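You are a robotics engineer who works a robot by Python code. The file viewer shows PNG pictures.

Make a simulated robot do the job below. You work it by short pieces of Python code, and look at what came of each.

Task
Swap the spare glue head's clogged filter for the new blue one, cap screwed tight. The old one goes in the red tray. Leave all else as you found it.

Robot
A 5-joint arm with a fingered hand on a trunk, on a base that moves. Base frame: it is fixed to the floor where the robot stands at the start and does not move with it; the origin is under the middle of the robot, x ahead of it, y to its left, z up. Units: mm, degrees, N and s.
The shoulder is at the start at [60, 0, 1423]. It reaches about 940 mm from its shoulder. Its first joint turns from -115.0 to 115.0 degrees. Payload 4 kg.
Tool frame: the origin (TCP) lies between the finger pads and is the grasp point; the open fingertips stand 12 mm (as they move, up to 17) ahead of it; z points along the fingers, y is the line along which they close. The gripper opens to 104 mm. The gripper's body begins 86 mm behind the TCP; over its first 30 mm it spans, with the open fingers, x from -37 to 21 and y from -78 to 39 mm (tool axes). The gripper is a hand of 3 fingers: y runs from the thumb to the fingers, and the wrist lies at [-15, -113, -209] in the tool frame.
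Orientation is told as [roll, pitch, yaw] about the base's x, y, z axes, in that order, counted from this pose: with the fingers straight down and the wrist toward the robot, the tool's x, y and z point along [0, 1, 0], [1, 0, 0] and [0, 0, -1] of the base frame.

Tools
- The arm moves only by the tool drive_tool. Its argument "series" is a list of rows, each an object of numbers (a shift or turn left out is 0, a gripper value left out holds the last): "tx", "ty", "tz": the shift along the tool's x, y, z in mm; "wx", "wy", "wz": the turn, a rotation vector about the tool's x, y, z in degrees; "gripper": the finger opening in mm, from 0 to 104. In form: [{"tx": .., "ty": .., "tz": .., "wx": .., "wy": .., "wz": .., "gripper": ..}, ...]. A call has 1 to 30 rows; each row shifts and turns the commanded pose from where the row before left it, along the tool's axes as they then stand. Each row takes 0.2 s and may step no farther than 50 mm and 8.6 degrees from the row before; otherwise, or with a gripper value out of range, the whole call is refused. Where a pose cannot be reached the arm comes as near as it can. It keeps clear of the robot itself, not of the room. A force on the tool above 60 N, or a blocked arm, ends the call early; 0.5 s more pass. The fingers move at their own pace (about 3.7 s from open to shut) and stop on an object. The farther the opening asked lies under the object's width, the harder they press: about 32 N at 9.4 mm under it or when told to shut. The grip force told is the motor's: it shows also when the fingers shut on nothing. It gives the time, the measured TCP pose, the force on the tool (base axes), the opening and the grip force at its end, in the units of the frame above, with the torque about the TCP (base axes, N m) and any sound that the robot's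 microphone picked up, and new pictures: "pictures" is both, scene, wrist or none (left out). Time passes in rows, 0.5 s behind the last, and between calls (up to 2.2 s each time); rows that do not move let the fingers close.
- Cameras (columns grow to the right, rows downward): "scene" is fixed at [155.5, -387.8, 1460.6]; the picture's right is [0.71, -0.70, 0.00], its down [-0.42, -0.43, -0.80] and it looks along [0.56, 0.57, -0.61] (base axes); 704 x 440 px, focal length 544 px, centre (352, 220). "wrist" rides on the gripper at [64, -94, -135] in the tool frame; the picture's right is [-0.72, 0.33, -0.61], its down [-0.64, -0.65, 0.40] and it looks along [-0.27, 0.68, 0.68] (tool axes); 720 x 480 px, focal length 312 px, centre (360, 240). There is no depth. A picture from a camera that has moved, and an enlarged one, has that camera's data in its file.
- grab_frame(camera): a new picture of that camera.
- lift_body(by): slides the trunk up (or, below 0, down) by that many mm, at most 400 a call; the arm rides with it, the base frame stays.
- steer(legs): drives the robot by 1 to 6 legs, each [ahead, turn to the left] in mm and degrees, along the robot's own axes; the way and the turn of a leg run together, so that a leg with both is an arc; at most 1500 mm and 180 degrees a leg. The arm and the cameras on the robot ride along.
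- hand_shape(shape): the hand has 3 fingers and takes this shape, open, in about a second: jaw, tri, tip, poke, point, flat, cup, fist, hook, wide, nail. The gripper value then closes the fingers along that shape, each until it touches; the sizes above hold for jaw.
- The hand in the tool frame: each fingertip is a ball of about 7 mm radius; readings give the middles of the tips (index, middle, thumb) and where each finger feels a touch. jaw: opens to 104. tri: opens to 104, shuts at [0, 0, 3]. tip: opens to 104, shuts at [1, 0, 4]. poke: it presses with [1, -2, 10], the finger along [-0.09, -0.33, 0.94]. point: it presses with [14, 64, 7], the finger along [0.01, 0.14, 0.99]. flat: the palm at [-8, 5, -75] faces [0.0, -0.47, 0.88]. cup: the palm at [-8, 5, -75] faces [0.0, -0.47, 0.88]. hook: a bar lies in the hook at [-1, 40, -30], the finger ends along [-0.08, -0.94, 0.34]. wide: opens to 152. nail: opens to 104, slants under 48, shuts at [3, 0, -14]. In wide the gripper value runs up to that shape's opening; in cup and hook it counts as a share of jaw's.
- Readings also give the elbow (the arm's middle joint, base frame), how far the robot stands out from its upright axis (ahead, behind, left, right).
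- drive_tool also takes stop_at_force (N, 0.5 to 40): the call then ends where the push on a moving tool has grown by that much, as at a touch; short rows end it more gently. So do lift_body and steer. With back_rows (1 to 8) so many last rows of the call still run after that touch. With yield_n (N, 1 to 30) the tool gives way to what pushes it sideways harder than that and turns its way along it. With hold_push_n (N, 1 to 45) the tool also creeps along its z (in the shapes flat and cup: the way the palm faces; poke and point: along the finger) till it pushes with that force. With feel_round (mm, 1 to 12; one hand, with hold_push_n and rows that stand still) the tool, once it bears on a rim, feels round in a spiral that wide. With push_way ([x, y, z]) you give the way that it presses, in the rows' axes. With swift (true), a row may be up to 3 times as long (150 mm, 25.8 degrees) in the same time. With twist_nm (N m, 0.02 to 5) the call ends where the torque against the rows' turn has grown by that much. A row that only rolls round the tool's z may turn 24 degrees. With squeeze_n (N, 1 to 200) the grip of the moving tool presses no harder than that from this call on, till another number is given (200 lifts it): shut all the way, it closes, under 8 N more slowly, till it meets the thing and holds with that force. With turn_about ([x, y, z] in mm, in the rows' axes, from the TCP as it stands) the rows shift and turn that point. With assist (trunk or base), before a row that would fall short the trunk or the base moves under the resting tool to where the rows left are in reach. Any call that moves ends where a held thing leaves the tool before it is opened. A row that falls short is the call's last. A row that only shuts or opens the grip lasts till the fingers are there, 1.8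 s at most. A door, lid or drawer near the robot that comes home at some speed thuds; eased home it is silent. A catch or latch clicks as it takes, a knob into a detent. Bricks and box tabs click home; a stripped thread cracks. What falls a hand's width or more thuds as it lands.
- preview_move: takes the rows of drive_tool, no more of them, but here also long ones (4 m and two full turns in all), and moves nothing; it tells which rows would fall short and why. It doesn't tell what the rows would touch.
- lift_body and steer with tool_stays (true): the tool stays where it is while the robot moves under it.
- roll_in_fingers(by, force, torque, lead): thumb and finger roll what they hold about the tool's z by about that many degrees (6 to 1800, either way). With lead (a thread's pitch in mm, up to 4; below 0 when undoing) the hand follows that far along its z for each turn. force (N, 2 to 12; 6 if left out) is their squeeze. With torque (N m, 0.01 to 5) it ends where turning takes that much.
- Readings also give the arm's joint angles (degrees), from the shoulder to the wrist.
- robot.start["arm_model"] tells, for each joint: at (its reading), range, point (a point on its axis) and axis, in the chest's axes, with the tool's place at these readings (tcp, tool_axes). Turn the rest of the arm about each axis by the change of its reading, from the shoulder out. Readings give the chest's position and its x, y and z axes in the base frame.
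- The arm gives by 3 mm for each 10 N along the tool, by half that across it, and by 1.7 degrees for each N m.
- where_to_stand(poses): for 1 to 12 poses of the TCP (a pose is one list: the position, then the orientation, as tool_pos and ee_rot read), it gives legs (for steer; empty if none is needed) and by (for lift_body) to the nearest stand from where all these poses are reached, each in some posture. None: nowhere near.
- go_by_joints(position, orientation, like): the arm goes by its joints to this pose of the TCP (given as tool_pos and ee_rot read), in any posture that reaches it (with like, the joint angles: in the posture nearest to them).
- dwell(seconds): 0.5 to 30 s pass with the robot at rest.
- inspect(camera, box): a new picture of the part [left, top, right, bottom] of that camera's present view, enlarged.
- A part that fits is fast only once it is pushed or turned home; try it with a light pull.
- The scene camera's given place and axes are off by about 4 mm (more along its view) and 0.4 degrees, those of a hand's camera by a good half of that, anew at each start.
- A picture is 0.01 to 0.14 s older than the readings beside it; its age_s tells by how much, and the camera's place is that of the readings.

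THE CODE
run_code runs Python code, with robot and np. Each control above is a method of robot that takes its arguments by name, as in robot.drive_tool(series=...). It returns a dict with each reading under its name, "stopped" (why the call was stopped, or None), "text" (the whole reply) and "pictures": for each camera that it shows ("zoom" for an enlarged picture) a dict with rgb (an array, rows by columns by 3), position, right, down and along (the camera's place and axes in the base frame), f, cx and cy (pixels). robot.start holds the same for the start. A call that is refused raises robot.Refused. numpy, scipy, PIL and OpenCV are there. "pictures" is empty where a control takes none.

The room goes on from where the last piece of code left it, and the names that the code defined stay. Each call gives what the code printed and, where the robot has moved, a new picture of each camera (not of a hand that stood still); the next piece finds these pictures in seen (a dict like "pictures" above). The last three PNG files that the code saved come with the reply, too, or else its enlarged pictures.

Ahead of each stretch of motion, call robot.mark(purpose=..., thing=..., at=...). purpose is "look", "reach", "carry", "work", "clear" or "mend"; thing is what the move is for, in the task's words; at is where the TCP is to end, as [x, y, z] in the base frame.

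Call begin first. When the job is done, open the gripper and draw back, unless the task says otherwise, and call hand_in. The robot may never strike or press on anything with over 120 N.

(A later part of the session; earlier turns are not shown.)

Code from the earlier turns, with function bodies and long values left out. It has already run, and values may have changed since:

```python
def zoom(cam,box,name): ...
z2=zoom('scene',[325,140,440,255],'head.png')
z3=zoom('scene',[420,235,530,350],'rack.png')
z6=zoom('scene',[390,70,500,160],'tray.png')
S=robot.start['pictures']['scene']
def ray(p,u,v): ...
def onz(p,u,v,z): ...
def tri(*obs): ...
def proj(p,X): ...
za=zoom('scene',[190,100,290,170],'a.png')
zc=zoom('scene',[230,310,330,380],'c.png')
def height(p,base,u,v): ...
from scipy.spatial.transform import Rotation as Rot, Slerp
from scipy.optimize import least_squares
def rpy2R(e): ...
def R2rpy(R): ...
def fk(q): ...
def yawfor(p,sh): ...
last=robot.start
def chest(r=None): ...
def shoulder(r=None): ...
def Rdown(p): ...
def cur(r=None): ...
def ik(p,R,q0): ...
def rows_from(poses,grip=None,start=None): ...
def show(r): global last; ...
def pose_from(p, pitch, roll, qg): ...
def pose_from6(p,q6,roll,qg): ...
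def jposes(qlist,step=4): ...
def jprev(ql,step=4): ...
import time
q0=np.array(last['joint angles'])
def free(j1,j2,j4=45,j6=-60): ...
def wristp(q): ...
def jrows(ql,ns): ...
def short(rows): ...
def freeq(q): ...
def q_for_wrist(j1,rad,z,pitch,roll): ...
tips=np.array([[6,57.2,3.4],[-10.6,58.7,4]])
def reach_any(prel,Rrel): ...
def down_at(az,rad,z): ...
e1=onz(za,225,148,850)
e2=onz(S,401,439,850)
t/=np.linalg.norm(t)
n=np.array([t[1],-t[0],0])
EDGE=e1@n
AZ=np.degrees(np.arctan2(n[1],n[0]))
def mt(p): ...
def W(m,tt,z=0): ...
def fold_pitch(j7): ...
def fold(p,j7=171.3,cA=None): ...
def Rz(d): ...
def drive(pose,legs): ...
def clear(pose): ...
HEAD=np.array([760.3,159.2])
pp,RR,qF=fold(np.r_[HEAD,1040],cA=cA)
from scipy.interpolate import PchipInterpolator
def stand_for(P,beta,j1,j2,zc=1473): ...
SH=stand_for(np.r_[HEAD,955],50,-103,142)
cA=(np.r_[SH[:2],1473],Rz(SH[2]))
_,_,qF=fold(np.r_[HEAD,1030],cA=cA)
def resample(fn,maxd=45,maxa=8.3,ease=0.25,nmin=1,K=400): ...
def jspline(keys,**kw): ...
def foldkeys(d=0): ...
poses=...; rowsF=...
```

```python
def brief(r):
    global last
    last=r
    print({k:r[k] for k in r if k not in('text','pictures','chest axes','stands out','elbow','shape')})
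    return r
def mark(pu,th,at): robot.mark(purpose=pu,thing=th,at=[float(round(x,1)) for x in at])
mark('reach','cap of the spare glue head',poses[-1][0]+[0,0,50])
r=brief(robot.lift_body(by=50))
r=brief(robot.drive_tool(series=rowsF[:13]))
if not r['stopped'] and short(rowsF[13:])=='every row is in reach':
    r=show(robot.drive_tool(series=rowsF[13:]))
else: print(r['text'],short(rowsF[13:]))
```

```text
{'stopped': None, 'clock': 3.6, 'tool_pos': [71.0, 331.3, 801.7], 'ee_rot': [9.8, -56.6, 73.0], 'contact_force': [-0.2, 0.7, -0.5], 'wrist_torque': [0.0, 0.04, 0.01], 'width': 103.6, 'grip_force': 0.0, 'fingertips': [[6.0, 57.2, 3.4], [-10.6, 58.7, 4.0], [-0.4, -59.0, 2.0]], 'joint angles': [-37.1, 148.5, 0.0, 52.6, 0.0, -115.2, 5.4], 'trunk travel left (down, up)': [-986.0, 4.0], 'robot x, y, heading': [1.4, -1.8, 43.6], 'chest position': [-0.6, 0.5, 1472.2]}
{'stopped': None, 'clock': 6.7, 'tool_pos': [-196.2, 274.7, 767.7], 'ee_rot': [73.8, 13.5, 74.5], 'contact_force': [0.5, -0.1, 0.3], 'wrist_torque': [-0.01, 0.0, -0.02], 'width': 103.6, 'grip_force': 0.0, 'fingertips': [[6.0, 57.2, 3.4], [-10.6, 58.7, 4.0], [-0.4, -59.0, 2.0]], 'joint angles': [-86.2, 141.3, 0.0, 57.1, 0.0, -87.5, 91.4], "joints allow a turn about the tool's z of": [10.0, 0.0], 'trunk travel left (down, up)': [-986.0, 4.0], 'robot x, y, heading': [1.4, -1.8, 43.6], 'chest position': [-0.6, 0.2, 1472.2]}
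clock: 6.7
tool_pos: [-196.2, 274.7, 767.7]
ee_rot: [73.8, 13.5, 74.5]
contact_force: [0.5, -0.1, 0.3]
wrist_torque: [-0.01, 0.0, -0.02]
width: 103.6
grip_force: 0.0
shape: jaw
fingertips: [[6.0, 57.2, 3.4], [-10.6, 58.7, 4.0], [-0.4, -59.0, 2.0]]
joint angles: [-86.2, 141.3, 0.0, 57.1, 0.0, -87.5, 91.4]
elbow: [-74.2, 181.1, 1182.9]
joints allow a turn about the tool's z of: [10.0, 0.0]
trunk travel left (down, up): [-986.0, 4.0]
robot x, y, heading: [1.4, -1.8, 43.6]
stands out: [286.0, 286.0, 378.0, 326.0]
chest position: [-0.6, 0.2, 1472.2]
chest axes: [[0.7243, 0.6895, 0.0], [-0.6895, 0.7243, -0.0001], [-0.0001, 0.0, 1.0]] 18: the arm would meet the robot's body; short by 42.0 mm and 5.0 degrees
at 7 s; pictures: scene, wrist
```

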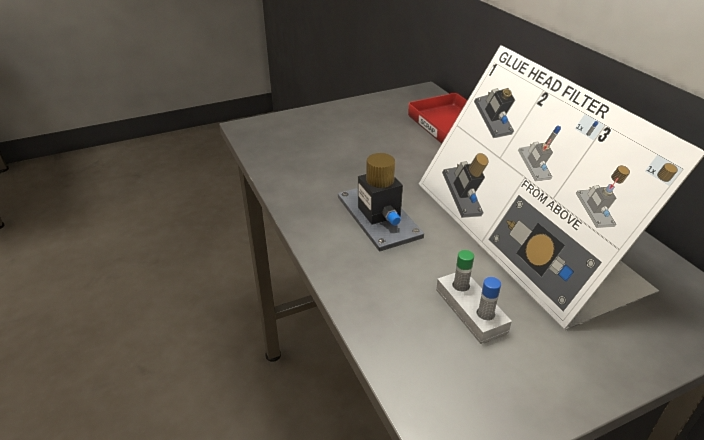

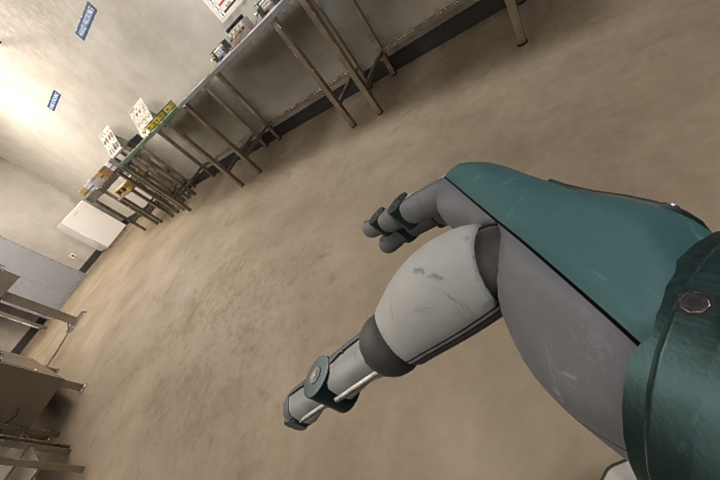

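```python
q0=np.array(last['joint angles']);c,A=chest();PIT=fold_pitch(171.3);print(PIT)
k2=[-89,141,0,62,0,-85,105];k3=[-93,141,0,95,0,-75,150]
for j1 in (-75,-90,-103,-110):
  for j2 in (134,137,140,143,146,148):
    qa=[j1,j2,0,126,0,PIT-j2-126,171];qb=[j1,j2,0,146,0,PIT-j2-146,171]
    s=short(jrows([q0,k2,k3,qa,qb],[1,4,5,20]))
    k=int(s.split(':')[0]) if s[0].isdigit() else 31
    j4=126+k-11
    p,R=fk([j1,j2,0,j4,0,PIT-j2-j4,171])
    print(j1,j2,'max j4',j4,'z',round(p[2]+1476),'reach',round(np.hypot(p[0]-60,p[1])),s[:40])
```

```text
217.3124457465927
-75 134 max j4 146 z 1028 reach 251 every row is in reach
-75 137 max j4 146 z 1036 reach 263 every row is in reach
-75 140 max j4 146 z 1044 reach 275 every row is in reach
-75 143 max j4 123 z 911 reach 290 8: the arm would meet the robot's body; 
-75 146 max j4 122 z 914 reach 308 7: the arm would meet the robot's body; 
-75 148 max j4 121 z 915 reach 319 6: the arm would meet the robot's body; 
-90 134 max j4 146 z 1028 reach 251 every row is in reach
-90 137 max j4 146 z 1036 reach 263 every row is in reach
-90 140 max j4 146 z 1044 reach 275 every row is in reach
-90 143 max j4 124 z 917 reach 291 9: the arm would meet the robot's body; 
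-90 146 max j4 122 z 914 reach 308 7: the arm would meet the robot's body; 
-90 148 max j4 121 z 915 reach 319 6: the arm would meet the robot's body; 
-103 134 max j4 146 z 1028 reach 251 every row is in reach
-103 137 max j4 146 z 1036 reach 263 every row is in reach
-103 140 max j4 146 z 1044 reach 275 every row is in reach
-103 143 max j4 124 z 917 reach 291 9: the arm would meet the robot's body; 
-103 146 max j4 122 z 914 reach 308 7: the arm would meet the robot's body; 
-103 148 max j4 121 z 915 reach 319 6: the arm would meet the robot's body; 
-110 134 max j4 146 z 1028 reach 251 every row is in reach
-110 137 max j4 146 z 1036 reach 263 every row is in reach
-110 140 max j4 146 z 1044 reach 275 every row is in reach
-110 143 max j4 124 z 917 reach 291 9: the arm would meet the robot's body; 
-110 146 max j4 122 z 914 reach 308 7: the arm would meet the robot's body; 
-110 148 max j4 121 z 915 reach 319 6: the arm would meet the robot's body;
at 7 s; pictures: scene, wrist
```

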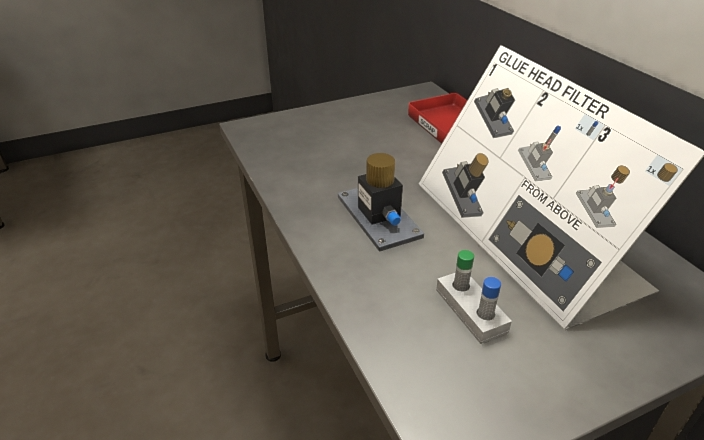

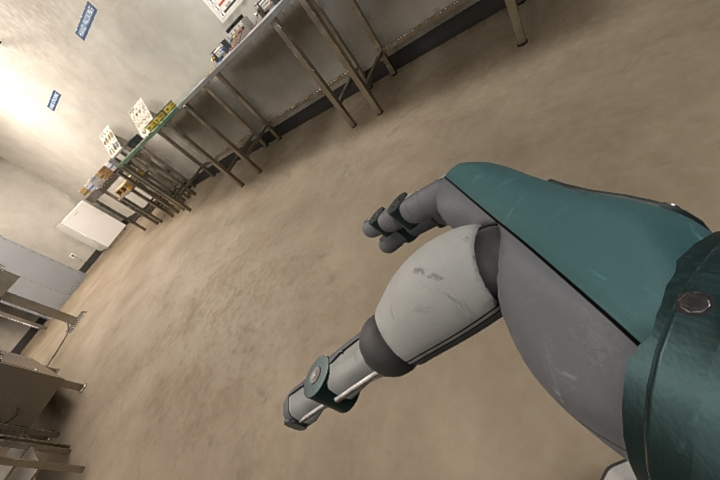

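```python
t0=time.time()
J1=list(range(-104,105,8))
print('   ',J1)
for j2 in (144,143,142,140,138,136,134,133,132,131,130,128,127,126,125,124,122,120,117,114,111,108,105):
    row=[free(j1,j2,45,-60) for j1 in J1]
    print('%3d'%j2,''.join(row),round(time.time()-t0))
```

```text
[-104, -96, -88, -80, -72, -64, -56, -48, -40, -32, -24, -16, -8, 0, 8, 16, 24, 32, 40, 48, 56, 64, 72, 80, 88, 96, 104]
144 ########################### 3
143 ########################### 5
142 .......#################### 7
140 .......#################### 9
138 ......##################### 11
136 ......##################### 13
134 .##..###################### 16
133 ########################### 18
132 ########################### 20
131 ########################### 22
130 ########################### 25
128 ########################### 27
127 ########################### 29
126 ########################### 32
125 ########################### 34
124 ########################### 37
122 ###########.....########### 39
120 ##########.......#####..... 42
117 #########.........###...... 44
114 ########...........#....... 47
111 #######.................... 50
108 #######.................... 53
105 .....#..................... 56
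at 7 s; pictures: scene, wrist
```

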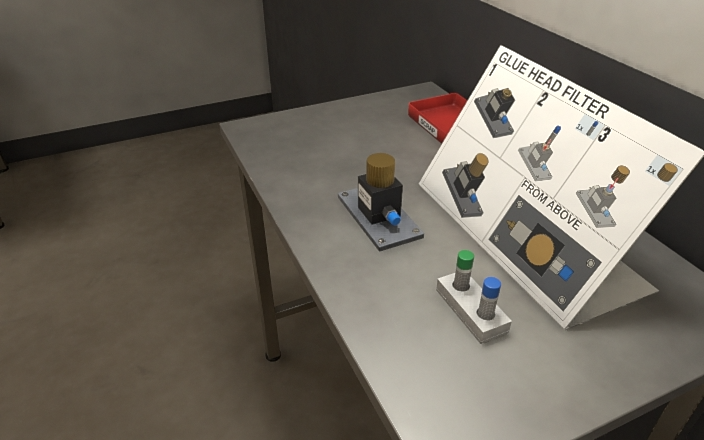

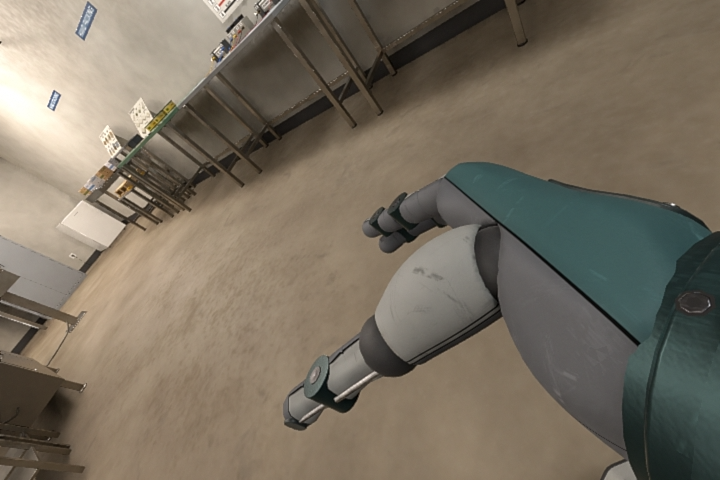

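```python
ps_,Rs_=fk(q0);st=(c+A@ps_,A@Rs_)
for az in (0,-40,-90):
    lo,hi=250,420
    for k in range(9):
        m=(lo+hi)/2
        if reach_any(*down_at(az,m,150))[0]: hi=m
        else: lo=m
    p,R=down_at(az,hi,150);print(az,np.linalg.norm((p+R@np.array([0,-68,0]))[:2]))
lo,hi=141.3,145
for k in range(7):
    m=(lo+hi)/2;q=q0.copy();q[1]=m
    if 'every' in jprev([q0,q],1000)[1]: lo=m
    else: hi=m
print('upper',lo)
for j1 in (-70,-78,-86,-95,-103,-110):
    lo,hi=141.3,130
    for k in range(7):
        m=(lo+hi)/2;qa=q0.copy();qa[0]=j1;q=qa.copy();q[1]=m
        if 'every' in jprev([q0,qa,q],3)[1]: lo=m
        else: hi=m
    print('lower',j1,lo)
```

```text
0 289.2108686048383
-40 290.07971891121724
-90 291.13047608770825
upper 142.42734375
lower -70 132.38359375
lower -78 133.178125
lower -86 133.79609375
lower -95 133.53125
lower -103 133.26640625
lower -110 132.47187499999998
at 7 s; pictures: scene, wrist
```

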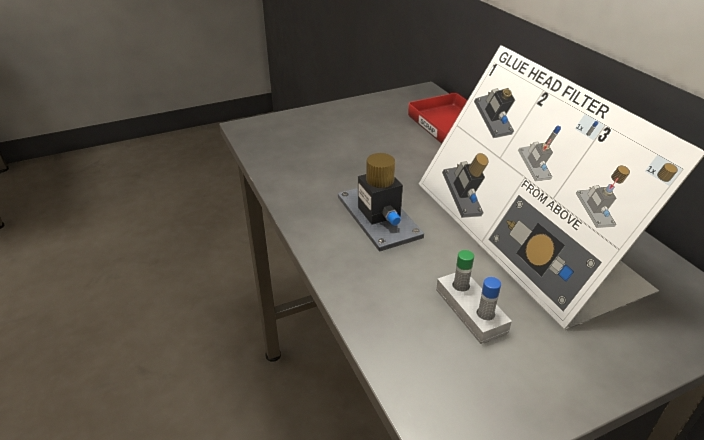

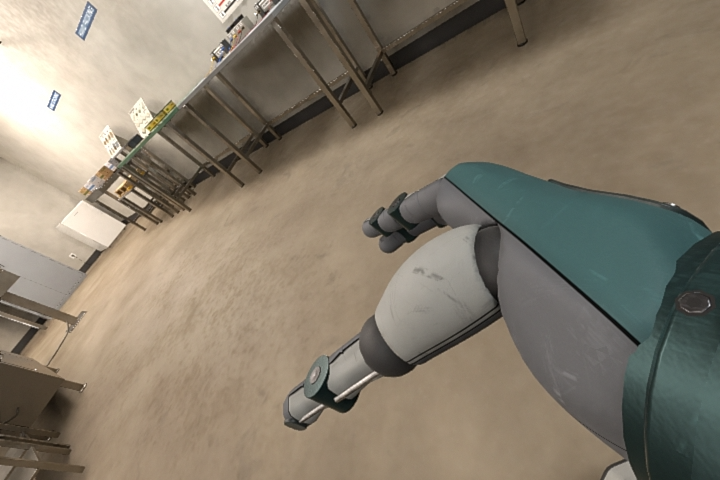

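```python
SH=stand_for(np.r_[HEAD,955],56,-106,140.0,1472.2);print(SH,mt(SH),clear(SH))
cA=(np.r_[SH[:2],1472.2],Rz(SH[2]))
for z in (885,925,955,990,1030): print(z,fold(np.r_[HEAD,z],cA=cA)[2])
_,_,qF=fold(np.r_[HEAD,1020],cA=cA);qF[1]=140.4;qF[5]=PIT-qF[1]-qF[3];print(qF)
poses,s0=jspline([q0,k2,[-93,140.7,0,95,0,-75,150],qF],ease=0.4,maxd=46,maxa=8.2)
rowsF=rows_from(poses,start=s0);s=short(rowsF);print(len(rowsF),s)
if s=='every row is in reach':
    mark('reach','cap of the spare glue head',poses[-1][0])
    r=show(robot.drive_tool(series=rowsF))
    q0=np.array(last['joint angles'])
    lo,hi=q0[1],145
    for k in range(7):
        m=(lo+hi)/2;q=q0.copy();q[1]=m
        if 'every' in jprev([q0,q],1000)[1]: lo=m
        else: hi=m
    print('upper',lo)
```

```text
[484.98 286.9   36.34] [-122.95  433.35] {'column': 39, 'legR': 490, 'legL': 430}
885 [-106.    142.      0.    119.89    0.    -44.58  171.3 ]
925 [-106.    140.6     0.    127.12    0.    -50.4   171.3 ]
955 [-106.    140.      0.    132.24    0.    -54.93  171.3 ]
990 [-106.    139.88    0.    137.93    0.    -60.49  171.3 ]
1030 [-106.    140.66    0.    144.02    0.    -67.37  171.3 ]
[-106.    140.4     0.    142.54    0.    -65.63  171.3 ]
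23 every row is in reach
clock: 11.9
tool_pos: [289.0, -91.9, 1021.3]
ee_rot: [-5.2, 0.0, -23.2]
contact_force: [0.9, 0.6, 0.5]
wrist_torque: [0.02, -0.01, -0.02]
width: 103.6
grip_force: 0.0
shape: jaw
fingertips: [[6.0, 57.2, 3.4], [-10.6, 58.7, 4.0], [-0.4, -59.0, 2.0]]
joint angles: [-106.2, 140.5, 0.0, 142.4, 0.0, -65.7, 171.2]
elbow: [-119.3, 134.1, 1187.5]
joints allow a turn about the tool's z of: [0.0, 0.0]
trunk travel left (down, up): [-986.0, 4.0]
robot x, y, heading: [1.4, -1.8, 43.6]
stands out: [286.0, 286.0, 326.0, 342.0]
chest position: [0.5, -0.0, 1473.8]
chest axes: [[0.7243, 0.6895, 0.0], [-0.6895, 0.7243, -0.0001], [-0.0001, 0.0, 1.0]]
upper 141.2734375
at 12 s; pictures: scene, wrist
```

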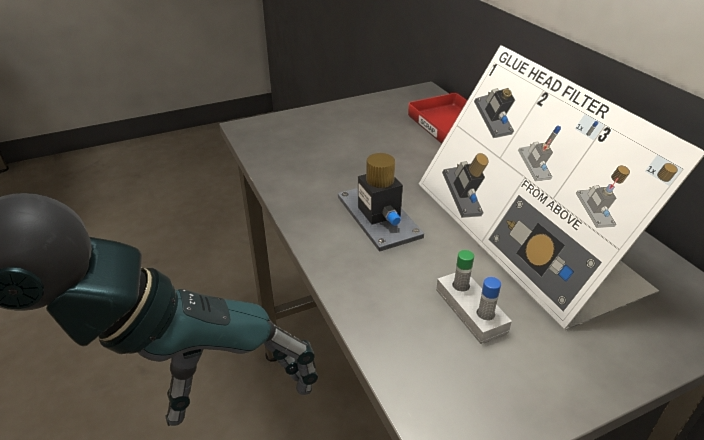

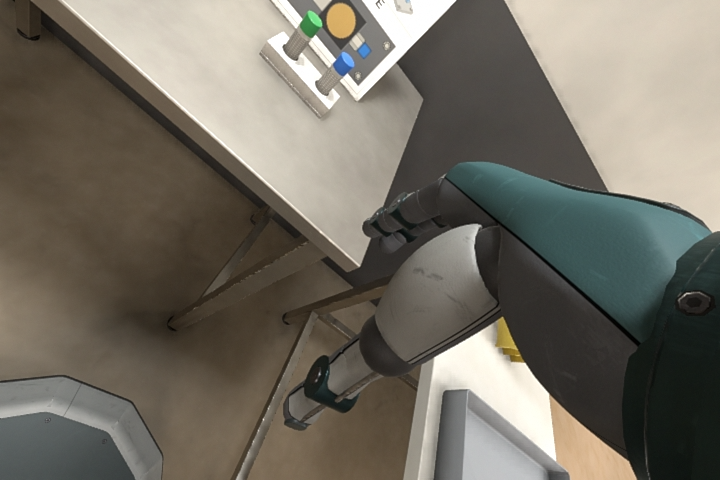

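```python
W1=seen['wrist'];S1=seen['scene']
zd=zoom('wrist',[250,0,400,120],'a.png')
ze=zoom('scene',[140,320,340,440],'b.png')
zf=zoom('wrist',[0,280,300,480],'c.png')
print('blue',tri((z3,418,182),(W1,347,57)),'green',tri((z3,318,77),(W1,314,17)))
for uv in ((348,271),(359,265),(423,99),(63,0)): print(uv,mt(onz(W1,*uv,850)),mt(onz(W1,*uv,822)))
print('legR',mt(onz(W1,172,325,10)),'legL',mt(onz(zc,288,308,10)),mt(onz(zc,353,286,10)))
c,A=chest()
for z in (100,200,280):
    print(z,[(np.round((A.T@(onz(W1,*uv,z)-c))[:2]),round(np.linalg.norm(onz(W1,*uv,z)[:2]))) for uv in ((62,376),(132,402),(162,455))])
print('next table',mt(onz(W1,420,364,850)),mt(onz(W1,405,479,850)))
```

```text
a.png (480, 720, 3) {'position': array([ 234.3,   16.1, 1149.3]), 'right': array([ 0.04, -0.73,  0.68]), 'down': array([-0.87, -0.36, -0.34]), 'along': array([ 0.5 , -0.57, -0.65]), 'f': 1247.3, 'cx': 500.0, 'cy': 960.0, 'age_s': 0.019}
b.png (440, 704, 3) {'position': array([ 155.5, -387.8, 1460.6]), 'right': array([ 0.71, -0.7 ,  0.  ]), 'down': array([-0.42, -0.43, -0.8 ]), 'along': array([ 0.56,  0.57, -0.61]), 'f': 1916.2, 'cx': 746.2, 'cy': -334.4, 'age_s': 0.018}
c.png (480, 720, 3) {'position': array([ 234.3,   16.1, 1149.3]), 'right': array([ 0.04, -0.73,  0.68]), 'down': array([-0.87, -0.36, -0.34]), 'along': array([ 0.5 , -0.57, -0.65]), 'f': 748.4, 'cx': 864.0, 'cy': -96.0, 'age_s': 0.019}
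blue (array([ 679.85, -130.38,  935.43]), [np.float64(2.394788508122259), np.float64(2.394788508121862)]) green (array([701.3 , -70.24, 935.17]), [np.float64(2.1808054373658647), np.float64(2.1808054373656702)])
(348, 271) [-22.57 -77.58] [  0.38 -93.63]
(359, 265) [ -1.28 -90.42] [  23.66 -107.67]
(423, 99) [594.39 -90.02] [ 675.06 -107.24]
(63, 0) [  0.01 315.66] [ 25.07 336.39]
legR [ 30.16 -39.2 ] legL [ 28.54 845.14] [ 64.13 844.57]
100 [(array([ 209., -206.]), 294), (array([  69., -289.]), 298), (array([ -87., -287.]), 301)]
200 [(array([ 207., -200.]), 288), (array([  80., -276.]), 287), (array([ -61., -274.]), 281)]
280 [(array([ 204., -196.]), 284), (array([  88., -265.]), 280), (array([ -41., -264.]), 267)]
next table [ -66.43 -249.22] [-204.39 -256.15]
at 12 s; pictures: a.png, b.png, c.png
```

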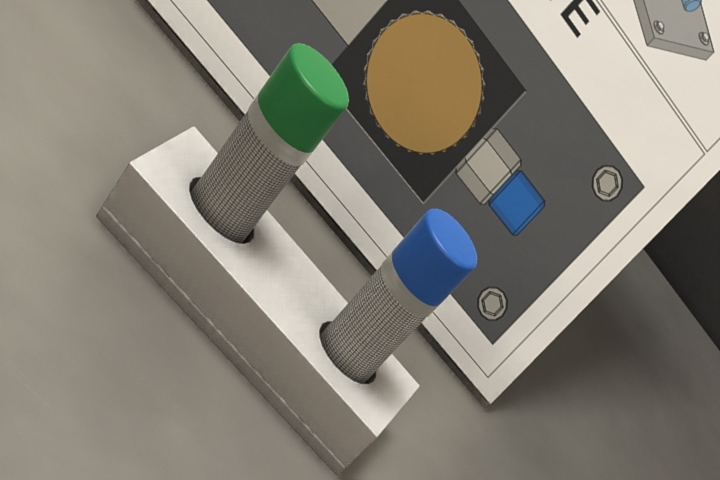

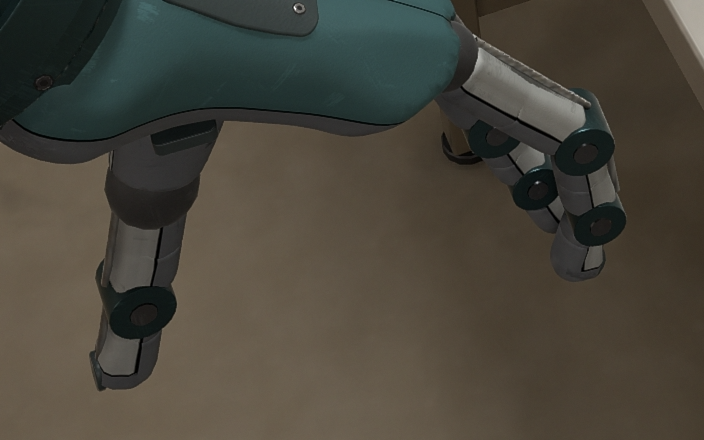

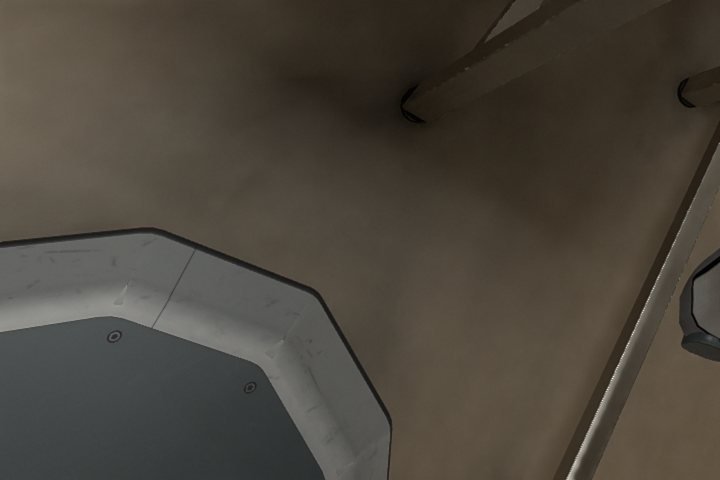

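```python
def tipsW(r=None):
    r=r or last;p,R=cur(r);return np.array([p+R@np.array(f) for f in r['fingertips']])
print(proj(ze,tipsW()))
print(proj(W1,tipsW()))
zg=zoom('wrist',[270,370,390,450],'a.png');print(proj(zg,tipsW()))
zh=zoom('wrist',[340,190,460,270],'b.png');print(proj(zh,tipsW()))
def legs_to(target,start=None,x0=(300,-30,280,20)):
    if start is None:
        c,A=chest();start=[c[0],c[1],np.degrees(np.arctan2(A[1,0],A[0,0]))]
    f=lambda x: np.r_[(drive(start,x.reshape(-1,2))-target)*[1,1,5],1e-3*(x-np.array(x0))]
    x=least_squares(f,x0).x.reshape(-1,2)
    for i,(L,a) in enumerate(x):
        for s in (.25,.5,.75,1):
            ps=drive(start,list(x[:i])+[[L*s,a*s]]);print('  ',mt(ps),round(ps[2]-AZ),clear(ps))
    return [[float(round(v,2)) for v in l] for l in x]
print(legs_to(SH))
```

```text
[[529.37 215.04]
 [551.44 258.88]
 [ 99.21 365.28]]
[[370.63 234.48]
 [387.55 248.82]
 [300.85 416.44]]
a.png (480, 720, 3) {'position': array([ 234.3,   16.1, 1149.3]), 'right': array([ 0.04, -0.73,  0.68]), 'down': array([-0.87, -0.36, -0.34]), 'along': array([ 0.5 , -0.57, -0.65]), 'f': 1871.0, 'cx': 540.0, 'cy': -780.0, 'age_s': 0.019}
[[ 603.8  -813.11]
 [ 705.34 -727.05]
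 [ 185.07  278.77]]
b.png (480, 720, 3) {'position': array([ 234.3,   16.1, 1149.3]), 'right': array([ 0.04, -0.73,  0.68]), 'down': array([-0.87, -0.36, -0.34]), 'along': array([ 0.5 , -0.57, -0.65]), 'f': 1871.0, 'cx': 120.0, 'cy': 300.0, 'age_s': 0.019}
[[ 183.8   266.89]
 [ 285.34  352.95]
 [-234.93 1358.77]]
   [-446.53   63.89] 58 {'column': 360, 'legR': 485, 'legL': 907}
   [-404.35  123.77] 52 {'column': 328, 'legR': 461, 'legL': 834}
   [-356.53  179.26] 46 {'column': 291, 'legR': 440, 'legL': 762}
   [-303.53  229.81] 41 {'column': 250, 'legR': 424, 'legL': 691}
   [-253.43  276.1 ] 45 {'column': 192, 'legR': 419, 'legL': 627}
   [-206.5  325.6] 48 {'column': 137, 'legR': 429, 'legL': 562}
   [-162.94  378.09] 52 {'column': 86, 'legR': 454, 'legL': 497}
   [-122.95  433.35] 56 {'column': 39, 'legR': 490, 'legL': 430}
[[293.1, -22.41], [272.89, 15.16]]
at 12 s; pictures: a.png, b.png
```

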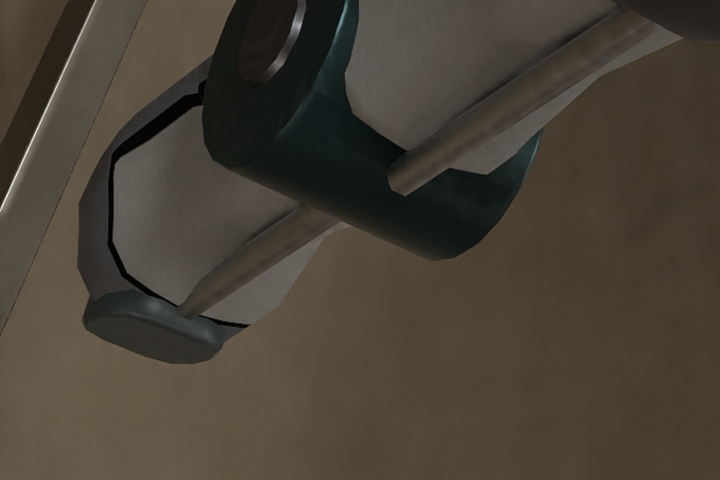

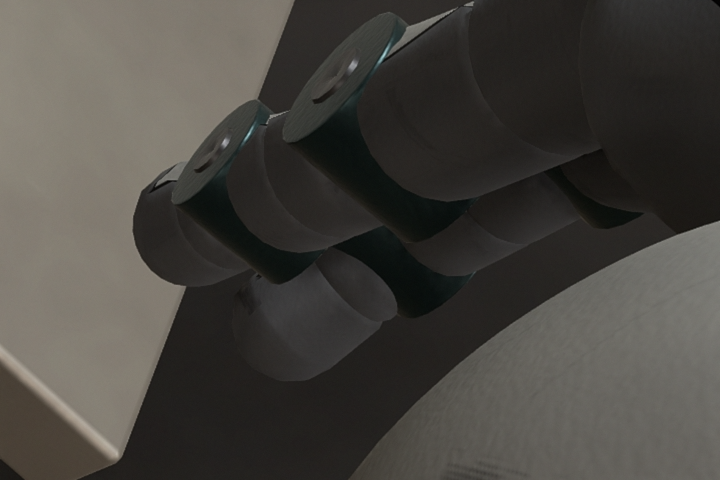

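```python
R1=last
HEAD=np.array([755.5,164.5])
SH=stand_for(np.r_[HEAD,955],56,-106,139.9,1473);print(SH,mt(SH),clear(SH))
legs=legs_to(SH);print(legs)
mark('reach','cap of the spare glue head',np.r_[HEAD,1021])
r=brief(robot.hand_shape(shape='tip'))
r=show(robot.steer(legs=legs))
c,A=chest();print(clear([c[0],c[1],np.degrees(np.arctan2(A[1,0],A[0,0]))]))
```

```text
[480.63 291.85  36.34] [-128.71  436.55] {'column': 45, 'legR': 495, 'legL': 429}
   [-446.8    63.83] 58 {'column': 359, 'legR': 486, 'legL': 907}
   [-405.25  123.93] 53 {'column': 328, 'legR': 462, 'legL': 834}
   [-358.35  179.95] 47 {'column': 291, 'legR': 442, 'legL': 762}
   [-306.51  231.43] 42 {'column': 250, 'legR': 427, 'legL': 691}
   [-257.49  278.59] 46 {'column': 194, 'legR': 423, 'legL': 627}
   [-211.41  328.61] 49 {'column': 141, 'legR': 434, 'legL': 561}
   [-168.43  381.33] 53 {'column': 91, 'legR': 459, 'legL': 496}
   [-128.71  436.55] 56 {'column': 45, 'legR': 495, 'legL': 429}
[[292.35, -21.09], [272.11, 13.84]]
{'stopped': None, 'clock': 12.8, 'tool_pos': [288.9, -91.9, 1021.1], 'ee_rot': [-5.4, 0.0, -23.2], 'contact_force': [-0.2, 0.3, -0.6], 'wrist_torque': [0.0, 0.01, 0.03], 'width': 98.1, 'grip_force': 0.0, 'fingertips': [[-0.2, 58.6, 1.6], [-8.8, -3.8, -43.5], [-0.4, -59.0, 2.0]], 'joint angles': [-106.2, 140.5, 0.0, 142.4, 0.0, -65.6, 171.1], 'trunk travel left (down, up)': [-986.0, 4.0], 'robot x, y, heading': [1.4, -1.8, 43.6], 'chest position': [0.5, -0.0, 1473.8]}
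clock: 16.6
tool_pos: [757.0, 169.5, 1021.3]
ee_rot: [-5.3, 0.0, -29.8]
contact_force: [0.4, -0.1, -0.5]
wrist_torque: [0.01, 0.0, -0.03]
width: 98.1
grip_force: 0.0
shape: tip
fingertips: [[-0.2, 58.6, 1.6], [-9.0, -3.4, -46.2], [0.0, -59.8, 1.5]]
joint angles: [-106.2, 140.5, 0.0, 142.4, 0.0, -65.6, 171.2]
elbow: [379.6, 444.3, 1190.5]
trunk travel left (down, up): [-986.0, 4.0]
robot x, y, heading: [477.8, 293.9, 37.1]
stands out: [286.0, 286.0, 326.0, 331.0]
chest position: [478.5, 292.5, 1473.1]
chest axes: [[0.7989, 0.6015, 0.0009], [-0.6015, 0.7989, 0.0], [-0.0007, -0.0005, 1.0]]
{'column': 46, 'legR': 496, 'legL': 430}
at 17 s; pictures: scene, wrist
```

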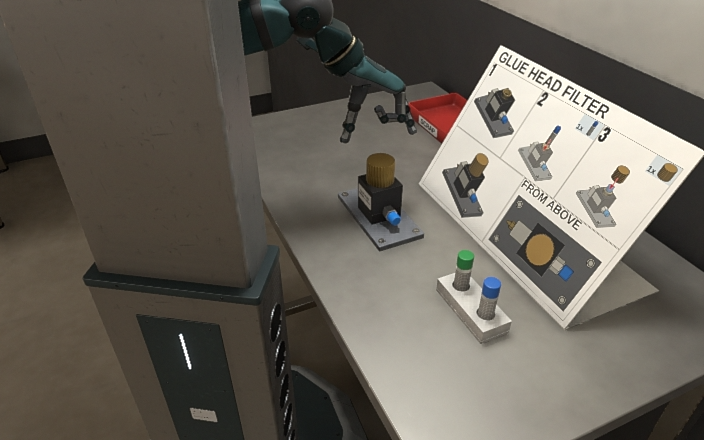

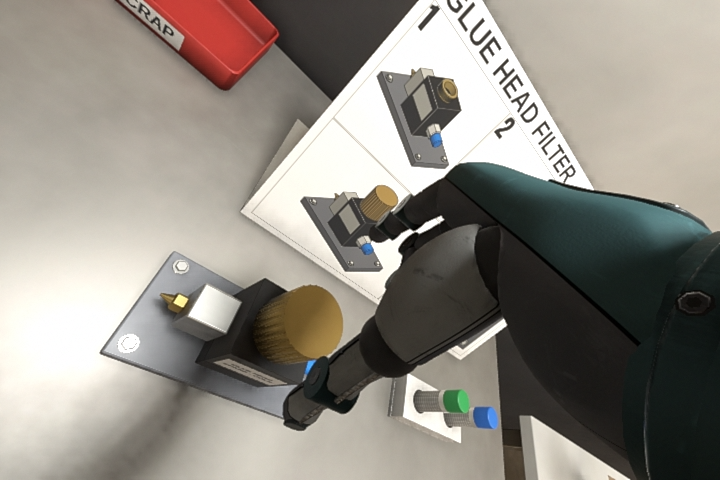

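```python
R2=last;W2=seen['wrist'];S2=seen['scene']
y1=zoom('wrist',[230,265,380,385],'a.png')
y2=zoom('scene',[320,100,440,180],'b.png')
y3=zoom('wrist',[85,235,325,415],'c.png')
print(proj(y2,tipsW()))
c,A=chest()
for z in (800,850,900,950,1000):
    print(z,[np.round((A.T@(onz(S2,*uv,z)-c))[:2]) for uv in ((84,277),(260,298),(279,247))])
```

```text
a.png (480, 720, 3) {'position': array([ 713.3,  283.6, 1148.5]), 'right': array([-0.05, -0.73,  0.68]), 'down': array([-0.9 , -0.26, -0.34]), 'along': array([ 0.43, -0.63, -0.65]), 'f': 1247.3, 'cx': 580.0, 'cy': -100.0, 'age_s': 0.043}
b.png (440, 704, 3) {'position': array([ 155.5, -387.8, 1460.6]), 'right': array([ 0.71, -0.7 ,  0.  ]), 'down': array([-0.42, -0.43, -0.8 ]), 'along': array([ 0.56,  0.57, -0.61]), 'f': 2994.1, 'cx': 198.0, 'cy': 660.0, 'age_s': 0.038}
c.png (480, 720, 3) {'position': array([ 713.2,  283.6, 1148.5]), 'right': array([-0.05, -0.73,  0.68]), 'down': array([-0.9 , -0.26, -0.34]), 'along': array([ 0.43, -0.63, -0.65]), 'f': 831.5, 'cx': 773.3, 'cy': 13.3, 'age_s': 0.027}
[[510.71 165.09]
 [327.35  50.11]
 [140.22 211.13]]
800 [array([-45., 223.]), array([-48., -98.]), array([ 87., -95.])]
850 [array([-92., 180.]), array([ -95., -117.]), array([  30., -115.])]
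900 [array([-139.,  137.]), array([-141., -136.]), array([ -27., -134.])]
950 [array([-186.,   93.]), array([-188., -155.]), array([ -84., -153.])]
1000 [array([-233.,   50.]), array([-235., -174.]), array([-141., -172.])]
at 20 s; pictures: a.png, b.png, c.png
```

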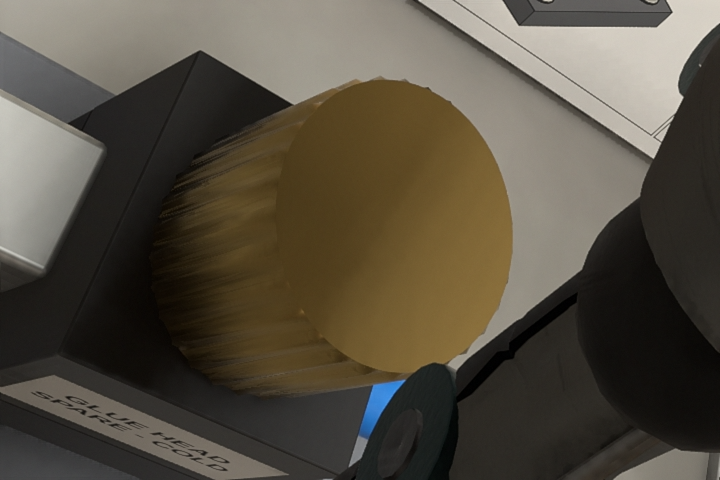

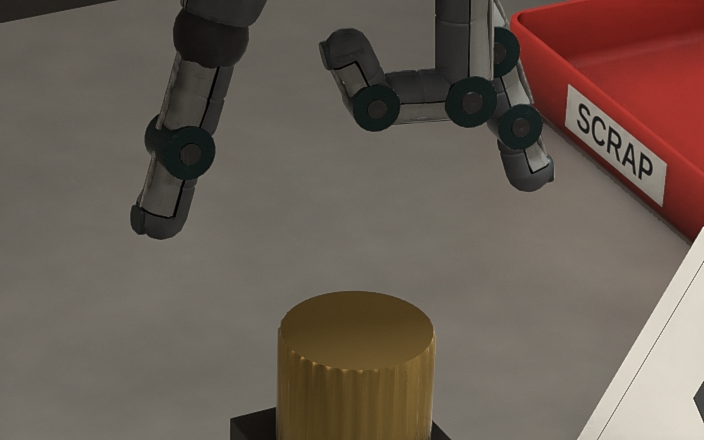

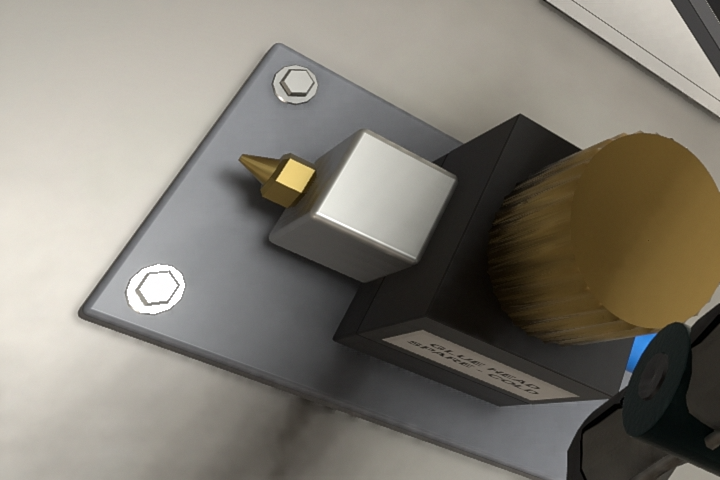

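```python
y4=zoom('wrist',[380,340,530,450],'a.png')
y5=zoom('wrist',[100,0,340,160],'b.png')
y6=zoom('wrist',[340,190,460,270],'c.png');print(proj(y6,tipsW()))
```

```text
a.png (480, 720, 3) {'position': array([ 713.2,  283.6, 1148.5]), 'right': array([-0.05, -0.73,  0.68]), 'down': array([-0.9 , -0.26, -0.34]), 'along': array([ 0.43, -0.63, -0.65]), 'f': 1360.7, 'cx': -54.5, 'cy': -436.4, 'age_s': 0.033}
b.png (480, 720, 3) {'position': array([ 713.2,  283.6, 1148.5]), 'right': array([-0.05, -0.73,  0.68]), 'down': array([-0.9 , -0.26, -0.34]), 'along': array([ 0.43, -0.63, -0.65]), 'f': 935.5, 'cx': 780.0, 'cy': 720.0, 'age_s': 0.014}
c.png (480, 720, 3) {'position': array([ 713.2,  283.6, 1148.5]), 'right': array([-0.05, -0.73,  0.68]), 'down': array([-0.9 , -0.26, -0.34]), 'along': array([ 0.43, -0.63, -0.65]), 'f': 1871.0, 'cx': 120.0, 'cy': 300.0, 'age_s': 0.014}
[[ 241.39  268.47]
 [ 507.54  606.28]
 [-227.28 1333.68]]
at 22 s; pictures: a.png, b.png, c.png
```

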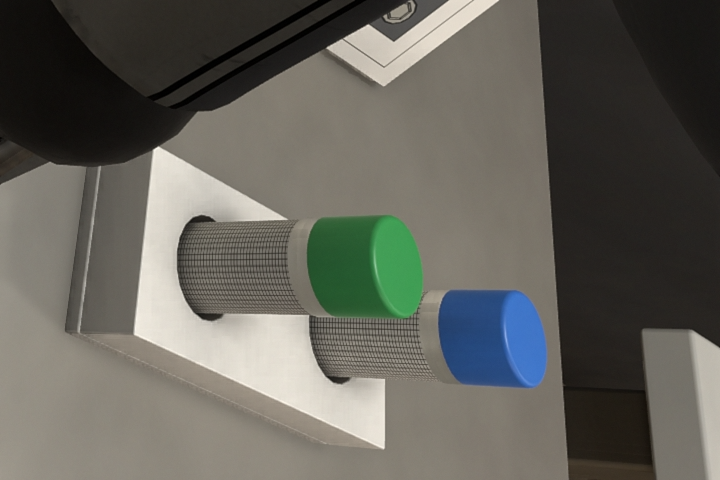

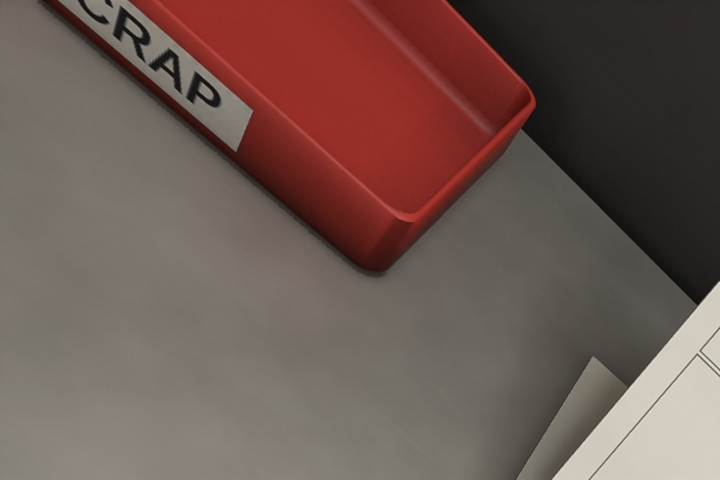

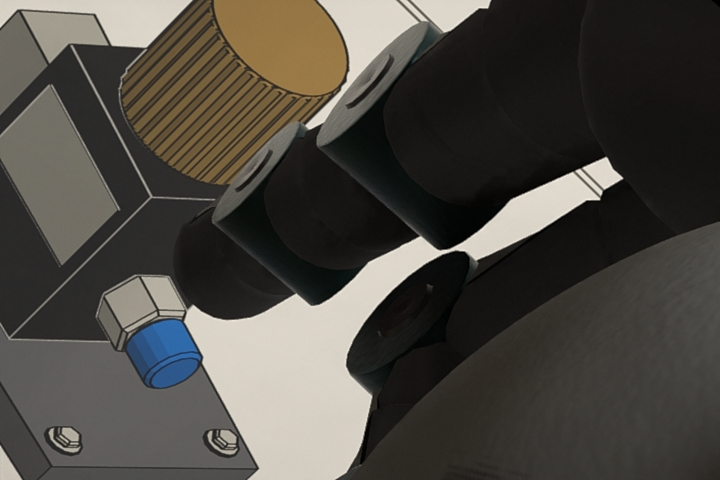

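```python
OBS={'cap':[('s',y2,357,330),('s',z2,345,76),('w',y1,394,224)],
'body':[('s',z2,258,139),('w',y1,62,354)],
'bolt':[('s',z2,208,203),('w',y3,159,287)],
'plate':[('s',z2,181,206),('w',y3,81,314)],
'blue':[('s',z3,418,182),('w',zd,449,238),('w',y4,524,338)],
'green':[('s',z3,318,77),('w',zd,320,77),('w',y4,397,265)],
'r1':[('s',z3,210,167),('w',zd,131,162),('w',y4,134,335)],
'r2':[('s',z3,383,373),('w',zd,376,436),('w',y4,385,449)],
'r3':[('s',z3,492,330),('w',zd,419,386)],
'r4':[('w',zd,195,127),('w',y4,156,147)],
'c1':[('s',z2,491,168),('w',W2,241,211)],
'c2':[('w',zd,490,403),('w',y4,385,85),('s',z3,697,360)]}
T1=tipsW(R1);T2=tipsW(R2)
KNOWN=[('s',ze,128,364,T1[2]),('s',ze,578,255,T1[1]),('s',y2,158,214,T2[2]),('s',y2,528,167,T2[0]),('s',y2,346,52,T2[1]),
 ('w',y6,228,266,T2[0]),('w',zh,192,228,T1[0]),('w',zh,288,325,T1[1]),('w',zg,170,258,T1[2])]
CAL={'s':np.zeros(6),'w':np.zeros(6)}
def fix(p,k=None,cal=None):
    if k is None: k='s' if np.linalg.norm(np.array(p['position'])-S['position'])<1 else 'w'
    x=(cal or CAL)[k];B=np.array([p['right'],p['down'],p['along']],float).T
    B2=B@Rot.from_rotvec(np.radians(x[3:])).as_matrix()
    q=dict(p);q['position']=np.array(p['position'])+B@x[:3];q['right'],q['down'],q['along']=B2.T
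    return q
def bundle():
    names=list(OBS)
    X0=np.array([tri(*[o[1:] for o in OBS[k]])[0] for k in names])
    def res(x):
        cal={'s':x[:6],'w':x[6:12]};X=x[12:].reshape(-1,3)
        out=list(x[:6]/[3,3,5,.3,.3,.3])+list(x[6:12]/[1.8,1.8,3,.2,.2,.2])
        for k,P in zip(names,X):
            for ck,p,u,v in OBS[k]:
                o,d=ray(fix(p,ck,cal),u,v);out+=list(np.cross(P-o,d)/0.7)
        for ck,p,u,v,P in KNOWN:
            o,d=ray(fix(p,ck,cal),u,v);out+=list(np.cross(P-o,d)/1.2)
        return np.array(out)
    s=least_squares(res,np.r_[np.zeros(12),X0.ravel()])
    CAL['s'],CAL['w']=s.x[:6],s.x[6:12]
    print(CAL,np.sqrt(np.mean(s.fun**2)));print(np.linalg.norm(s.fun[12:].reshape(-1,3),axis=1))
    return dict(zip(names,s.x[12:].reshape(-1,3)))
PT=bundle()
for k,v in PT.items(): print(k,v,mt(v))
print(fold(np.r_[PT['cap'][:2],960])[2])
print('tray',[mt(onz(fix(y5),*uv,882)) for uv in ((405,219),(537,98))],[mt(onz(fix(z6),*uv,882)) for uv in ((176,160),(402,114))],mt(onz(fix(y5),375,275,850)))
```

```text
{'s': array([-4.16, -0.69, -3.13, -0.04, -0.13,  0.09]), 'w': array([ 0.64,  1.6 , -0.25, -0.15, -0.12, -0.23])} 0.4384229428990107
[0.78 0.51 1.13 0.28 0.28 0.34 0.34 0.36 0.36 0.21 0.46 0.43 0.67 0.69
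 0.34 0.23 0.71 0.65 0.45 0.23 0.25 0.07 0.07 0.34 0.34 0.09 0.09 0.8
 0.37 0.63 0.67 1.14 0.57 0.31 0.15 1.9  2.13 1.07 0.72]
cap [753.37 161.37 974.22] [172.04 405.44]
body [734.98 198.02 932.43] [142.38 433.77]
bolt [746.88 245.39 867.06] [137.66 482.38]
plate [740.53 259.41 861.29] [126.95 493.44]
blue [ 671.55 -129.67  936.42] [192.9  103.83]
green [692.81 -70.16 936.63] [192.9  167.03]
r1 [678.49 -35.77 875.74] [167.85 194.59]
r2 [ 638.61 -148.03  875.32] [168.06  75.46]
r3 [ 684.59 -164.48  875.51] [216.9   75.44]
r4 [724.59 -52.61 875.54] [216.93 194.24]
c1 [886.5  176.24 855.98] [292.4  464.23]
c2 [ 746.71 -219.12  854.25] [293.78  44.89]
[-104.63  140.38    0.    132.71    0.    -55.77  171.3 ]
tray [array([427.99, 553.23]), array([562.18, 551.67])] [array([430.97, 753.42]), array([564.04, 751.91])] [428.28 552.15]
at 22 s; pictures: none, as the robot has not moved
```

```python
HEAD=PT['cap'][:2].copy()
def path(points,step=30,grip=None,ease=0.6,nmin=2,j7=171.2):
    p0,Rc=cur();P=np.array([p0]+[np.array(x,float) for x in points])
    d=np.r_[0,np.cumsum(np.linalg.norm(np.diff(P,axis=0),axis=1)+1e-6)];sp=PchipInterpolator(d/d[-1],P)
    N=max(nmin,int(np.ceil(d[-1]/step*(1+.5*ease))))
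    u=np.arange(1,N+1)/N;s=(1-ease)*u+ease*u*u*(3-2*u)
    F=[fold(sp(x),j7) for x in s]
    Qs=np.array([f[2] for f in F])
    rows=rows_from([f[:2] for f in F],grip)
    print('rows',N,'J1',Qs[:,0].min().round(1),Qs[:,0].max().round(1),'J2',Qs[:,1].min().round(1),Qs[:,1].max().round(1),'end',Qs[-1],short(rows))
    return rows
tg=np.r_[HEAD,962]
rows=path([np.r_[HEAD,995],tg],step=15,grip=66)
if short(rows).startswith('every'):
    mark('reach','cap of the spare glue head',tg)
    r=brief(robot.drive_tool(series=rows))
    y2b=zoom('scene',[325,130,445,210],'a.png');y1b=zoom('wrist',[255,225,435,385],'b.png')
```

```text
rows 6 J1 -105.8 -104.6 J2 140.3 140.4 end [-104.64  140.35    0.    133.04    0.    -56.07  171.2 ] every row is in reach
{'stopped': None, 'clock': 26.1, 'tool_pos': [753.9, 162.2, 960.3], 'ee_rot': [-5.6, 0.0, -31.2], 'contact_force': [0.1, 0.7, -0.4], 'wrist_torque': [0.04, 0.01, 0.0], 'width': 65.3, 'grip_force': 0.1, 'fingertips': [[0.3, 39.7, 4.3], [-9.0, -3.4, -46.2], [0.0, -40.1, 3.0]], 'joint angles': [-104.7, 140.5, 0.0, 132.9, 0.0, -56.1, 171.0], "joints allow a turn about the tool's z of": [0.0, 0.0], 'trunk travel left (down, up)': [-986.0, 4.0], 'robot x, y, heading': [477.7, 293.8, 37.0], 'chest position': [479.6, 295.4, 1473.5]}
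a.png (440, 704, 3) {'position': array([ 155.5, -387.8, 1460.6]), 'right': array([ 0.71, -0.7 ,  0.  ]), 'down': array([-0.42, -0.43, -0.8 ]), 'along': array([ 0.56,  0.57, -0.61]), 'f': 2994.1, 'cx': 170.5, 'cy': 495.0, 'age_s': 0.034}
b.png (480, 720, 3) {'position': array([ 713.2,  276. , 1089.9]), 'right': array([-0.06, -0.73,  0.68]), 'down': array([-0.91, -0.24, -0.34]), 'along': array([ 0.41, -0.64, -0.65]), 'f': 935.5, 'cx': 405.0, 'cy': 45.0, 'age_s': 0.036}
at 26 s; pictures: scene, wrist, a.png, b.png
```

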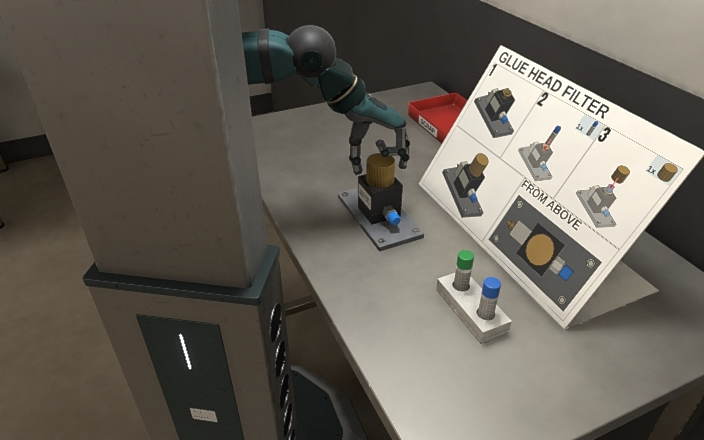

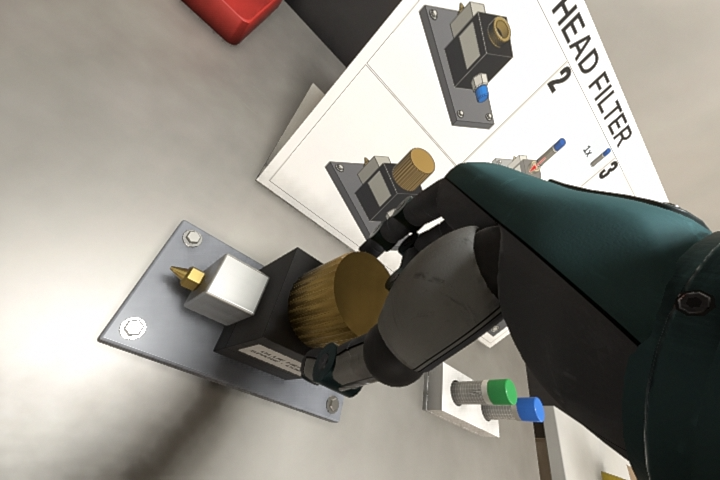

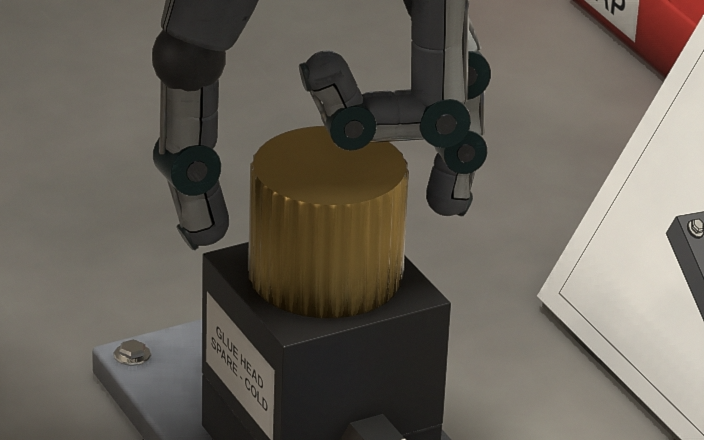

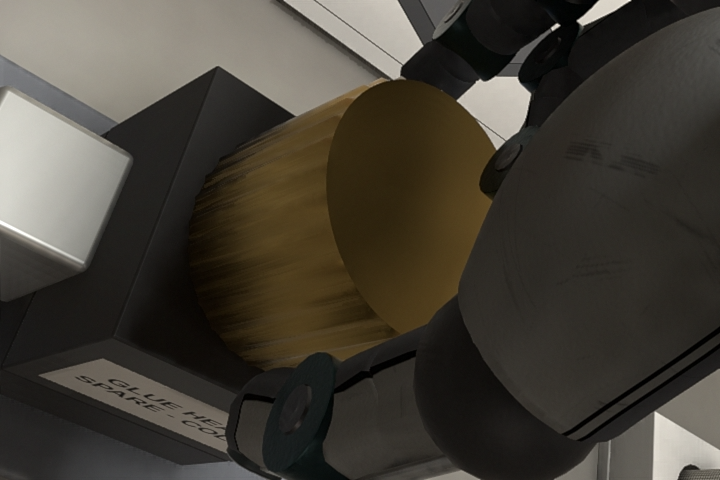

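```python
R3=last;W3=seen['wrist']
mark('work','cap of the spare glue head',[HEAD[0],HEAD[1],964])
r=show(robot.roll_in_fingers(by=-720,force=12,lead=-2))
ya=zoom('scene',[325,130,445,210],'a.png');yb=zoom('wrist',[255,225,435,385],'b.png')
```

```text
clock: 28.4
tool_pos: [753.8, 162.3, 960.4]
ee_rot: [-5.6, 0.0, -31.2]
contact_force: [0.0, 0.1, 0.0]
mean force: [0.71, -0.35, 0.1]
wrist_torque: [-0.01, 0.0, -0.05]
width: 42.1
grip_force: 11.8
shape: tip
fingertips: [[0.1, 28.3, 4.4], [-9.0, -2.5, -56.8], [0.3, -28.6, 2.9]]
touch: [[0.9, 24.0, 4.5], -, [-0.2, -24.3, 2.9]]
joint angles: [-104.7, 140.5, 0.0, 132.9, 0.0, -56.0, 171.0]
elbow: [383.0, 448.6, 1190.7]
trunk travel left (down, up): [-986.0, 4.0]
robot x, y, heading: [477.7, 293.8, 37.0]
stands out: [286.0, 286.0, 326.0, 326.0]
chest position: [479.6, 295.3, 1473.5]
chest axes: [[0.7996, 0.6005, 0.0], [-0.6005, 0.7996, 0.0], [0.0, 0.0, 1.0]]
fingers rolled: 0.0
strokes: 0
stopped: the wrist has no room to roll
a.png (440, 704, 3) {'position': array([ 155.5, -387.8, 1460.6]), 'right': array([ 0.71, -0.7 ,  0.  ]), 'down': array([-0.42, -0.43, -0.8 ]), 'along': array([ 0.56,  0.57, -0.61]), 'f': 2994.1, 'cx': 170.5, 'cy': 495.0, 'age_s': 0.023}
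b.png (480, 720, 3) {'position': array([ 713.1,  276.1, 1089.9]), 'right': array([-0.06, -0.73,  0.68]), 'down': array([-0.91, -0.24, -0.34]), 'along': array([ 0.41, -0.64, -0.65]), 'f': 935.5, 'cx': 405.0, 'cy': 45.0, 'age_s': 0.025}
at 28 s; pictures: scene, wrist, a.png, b.png
```

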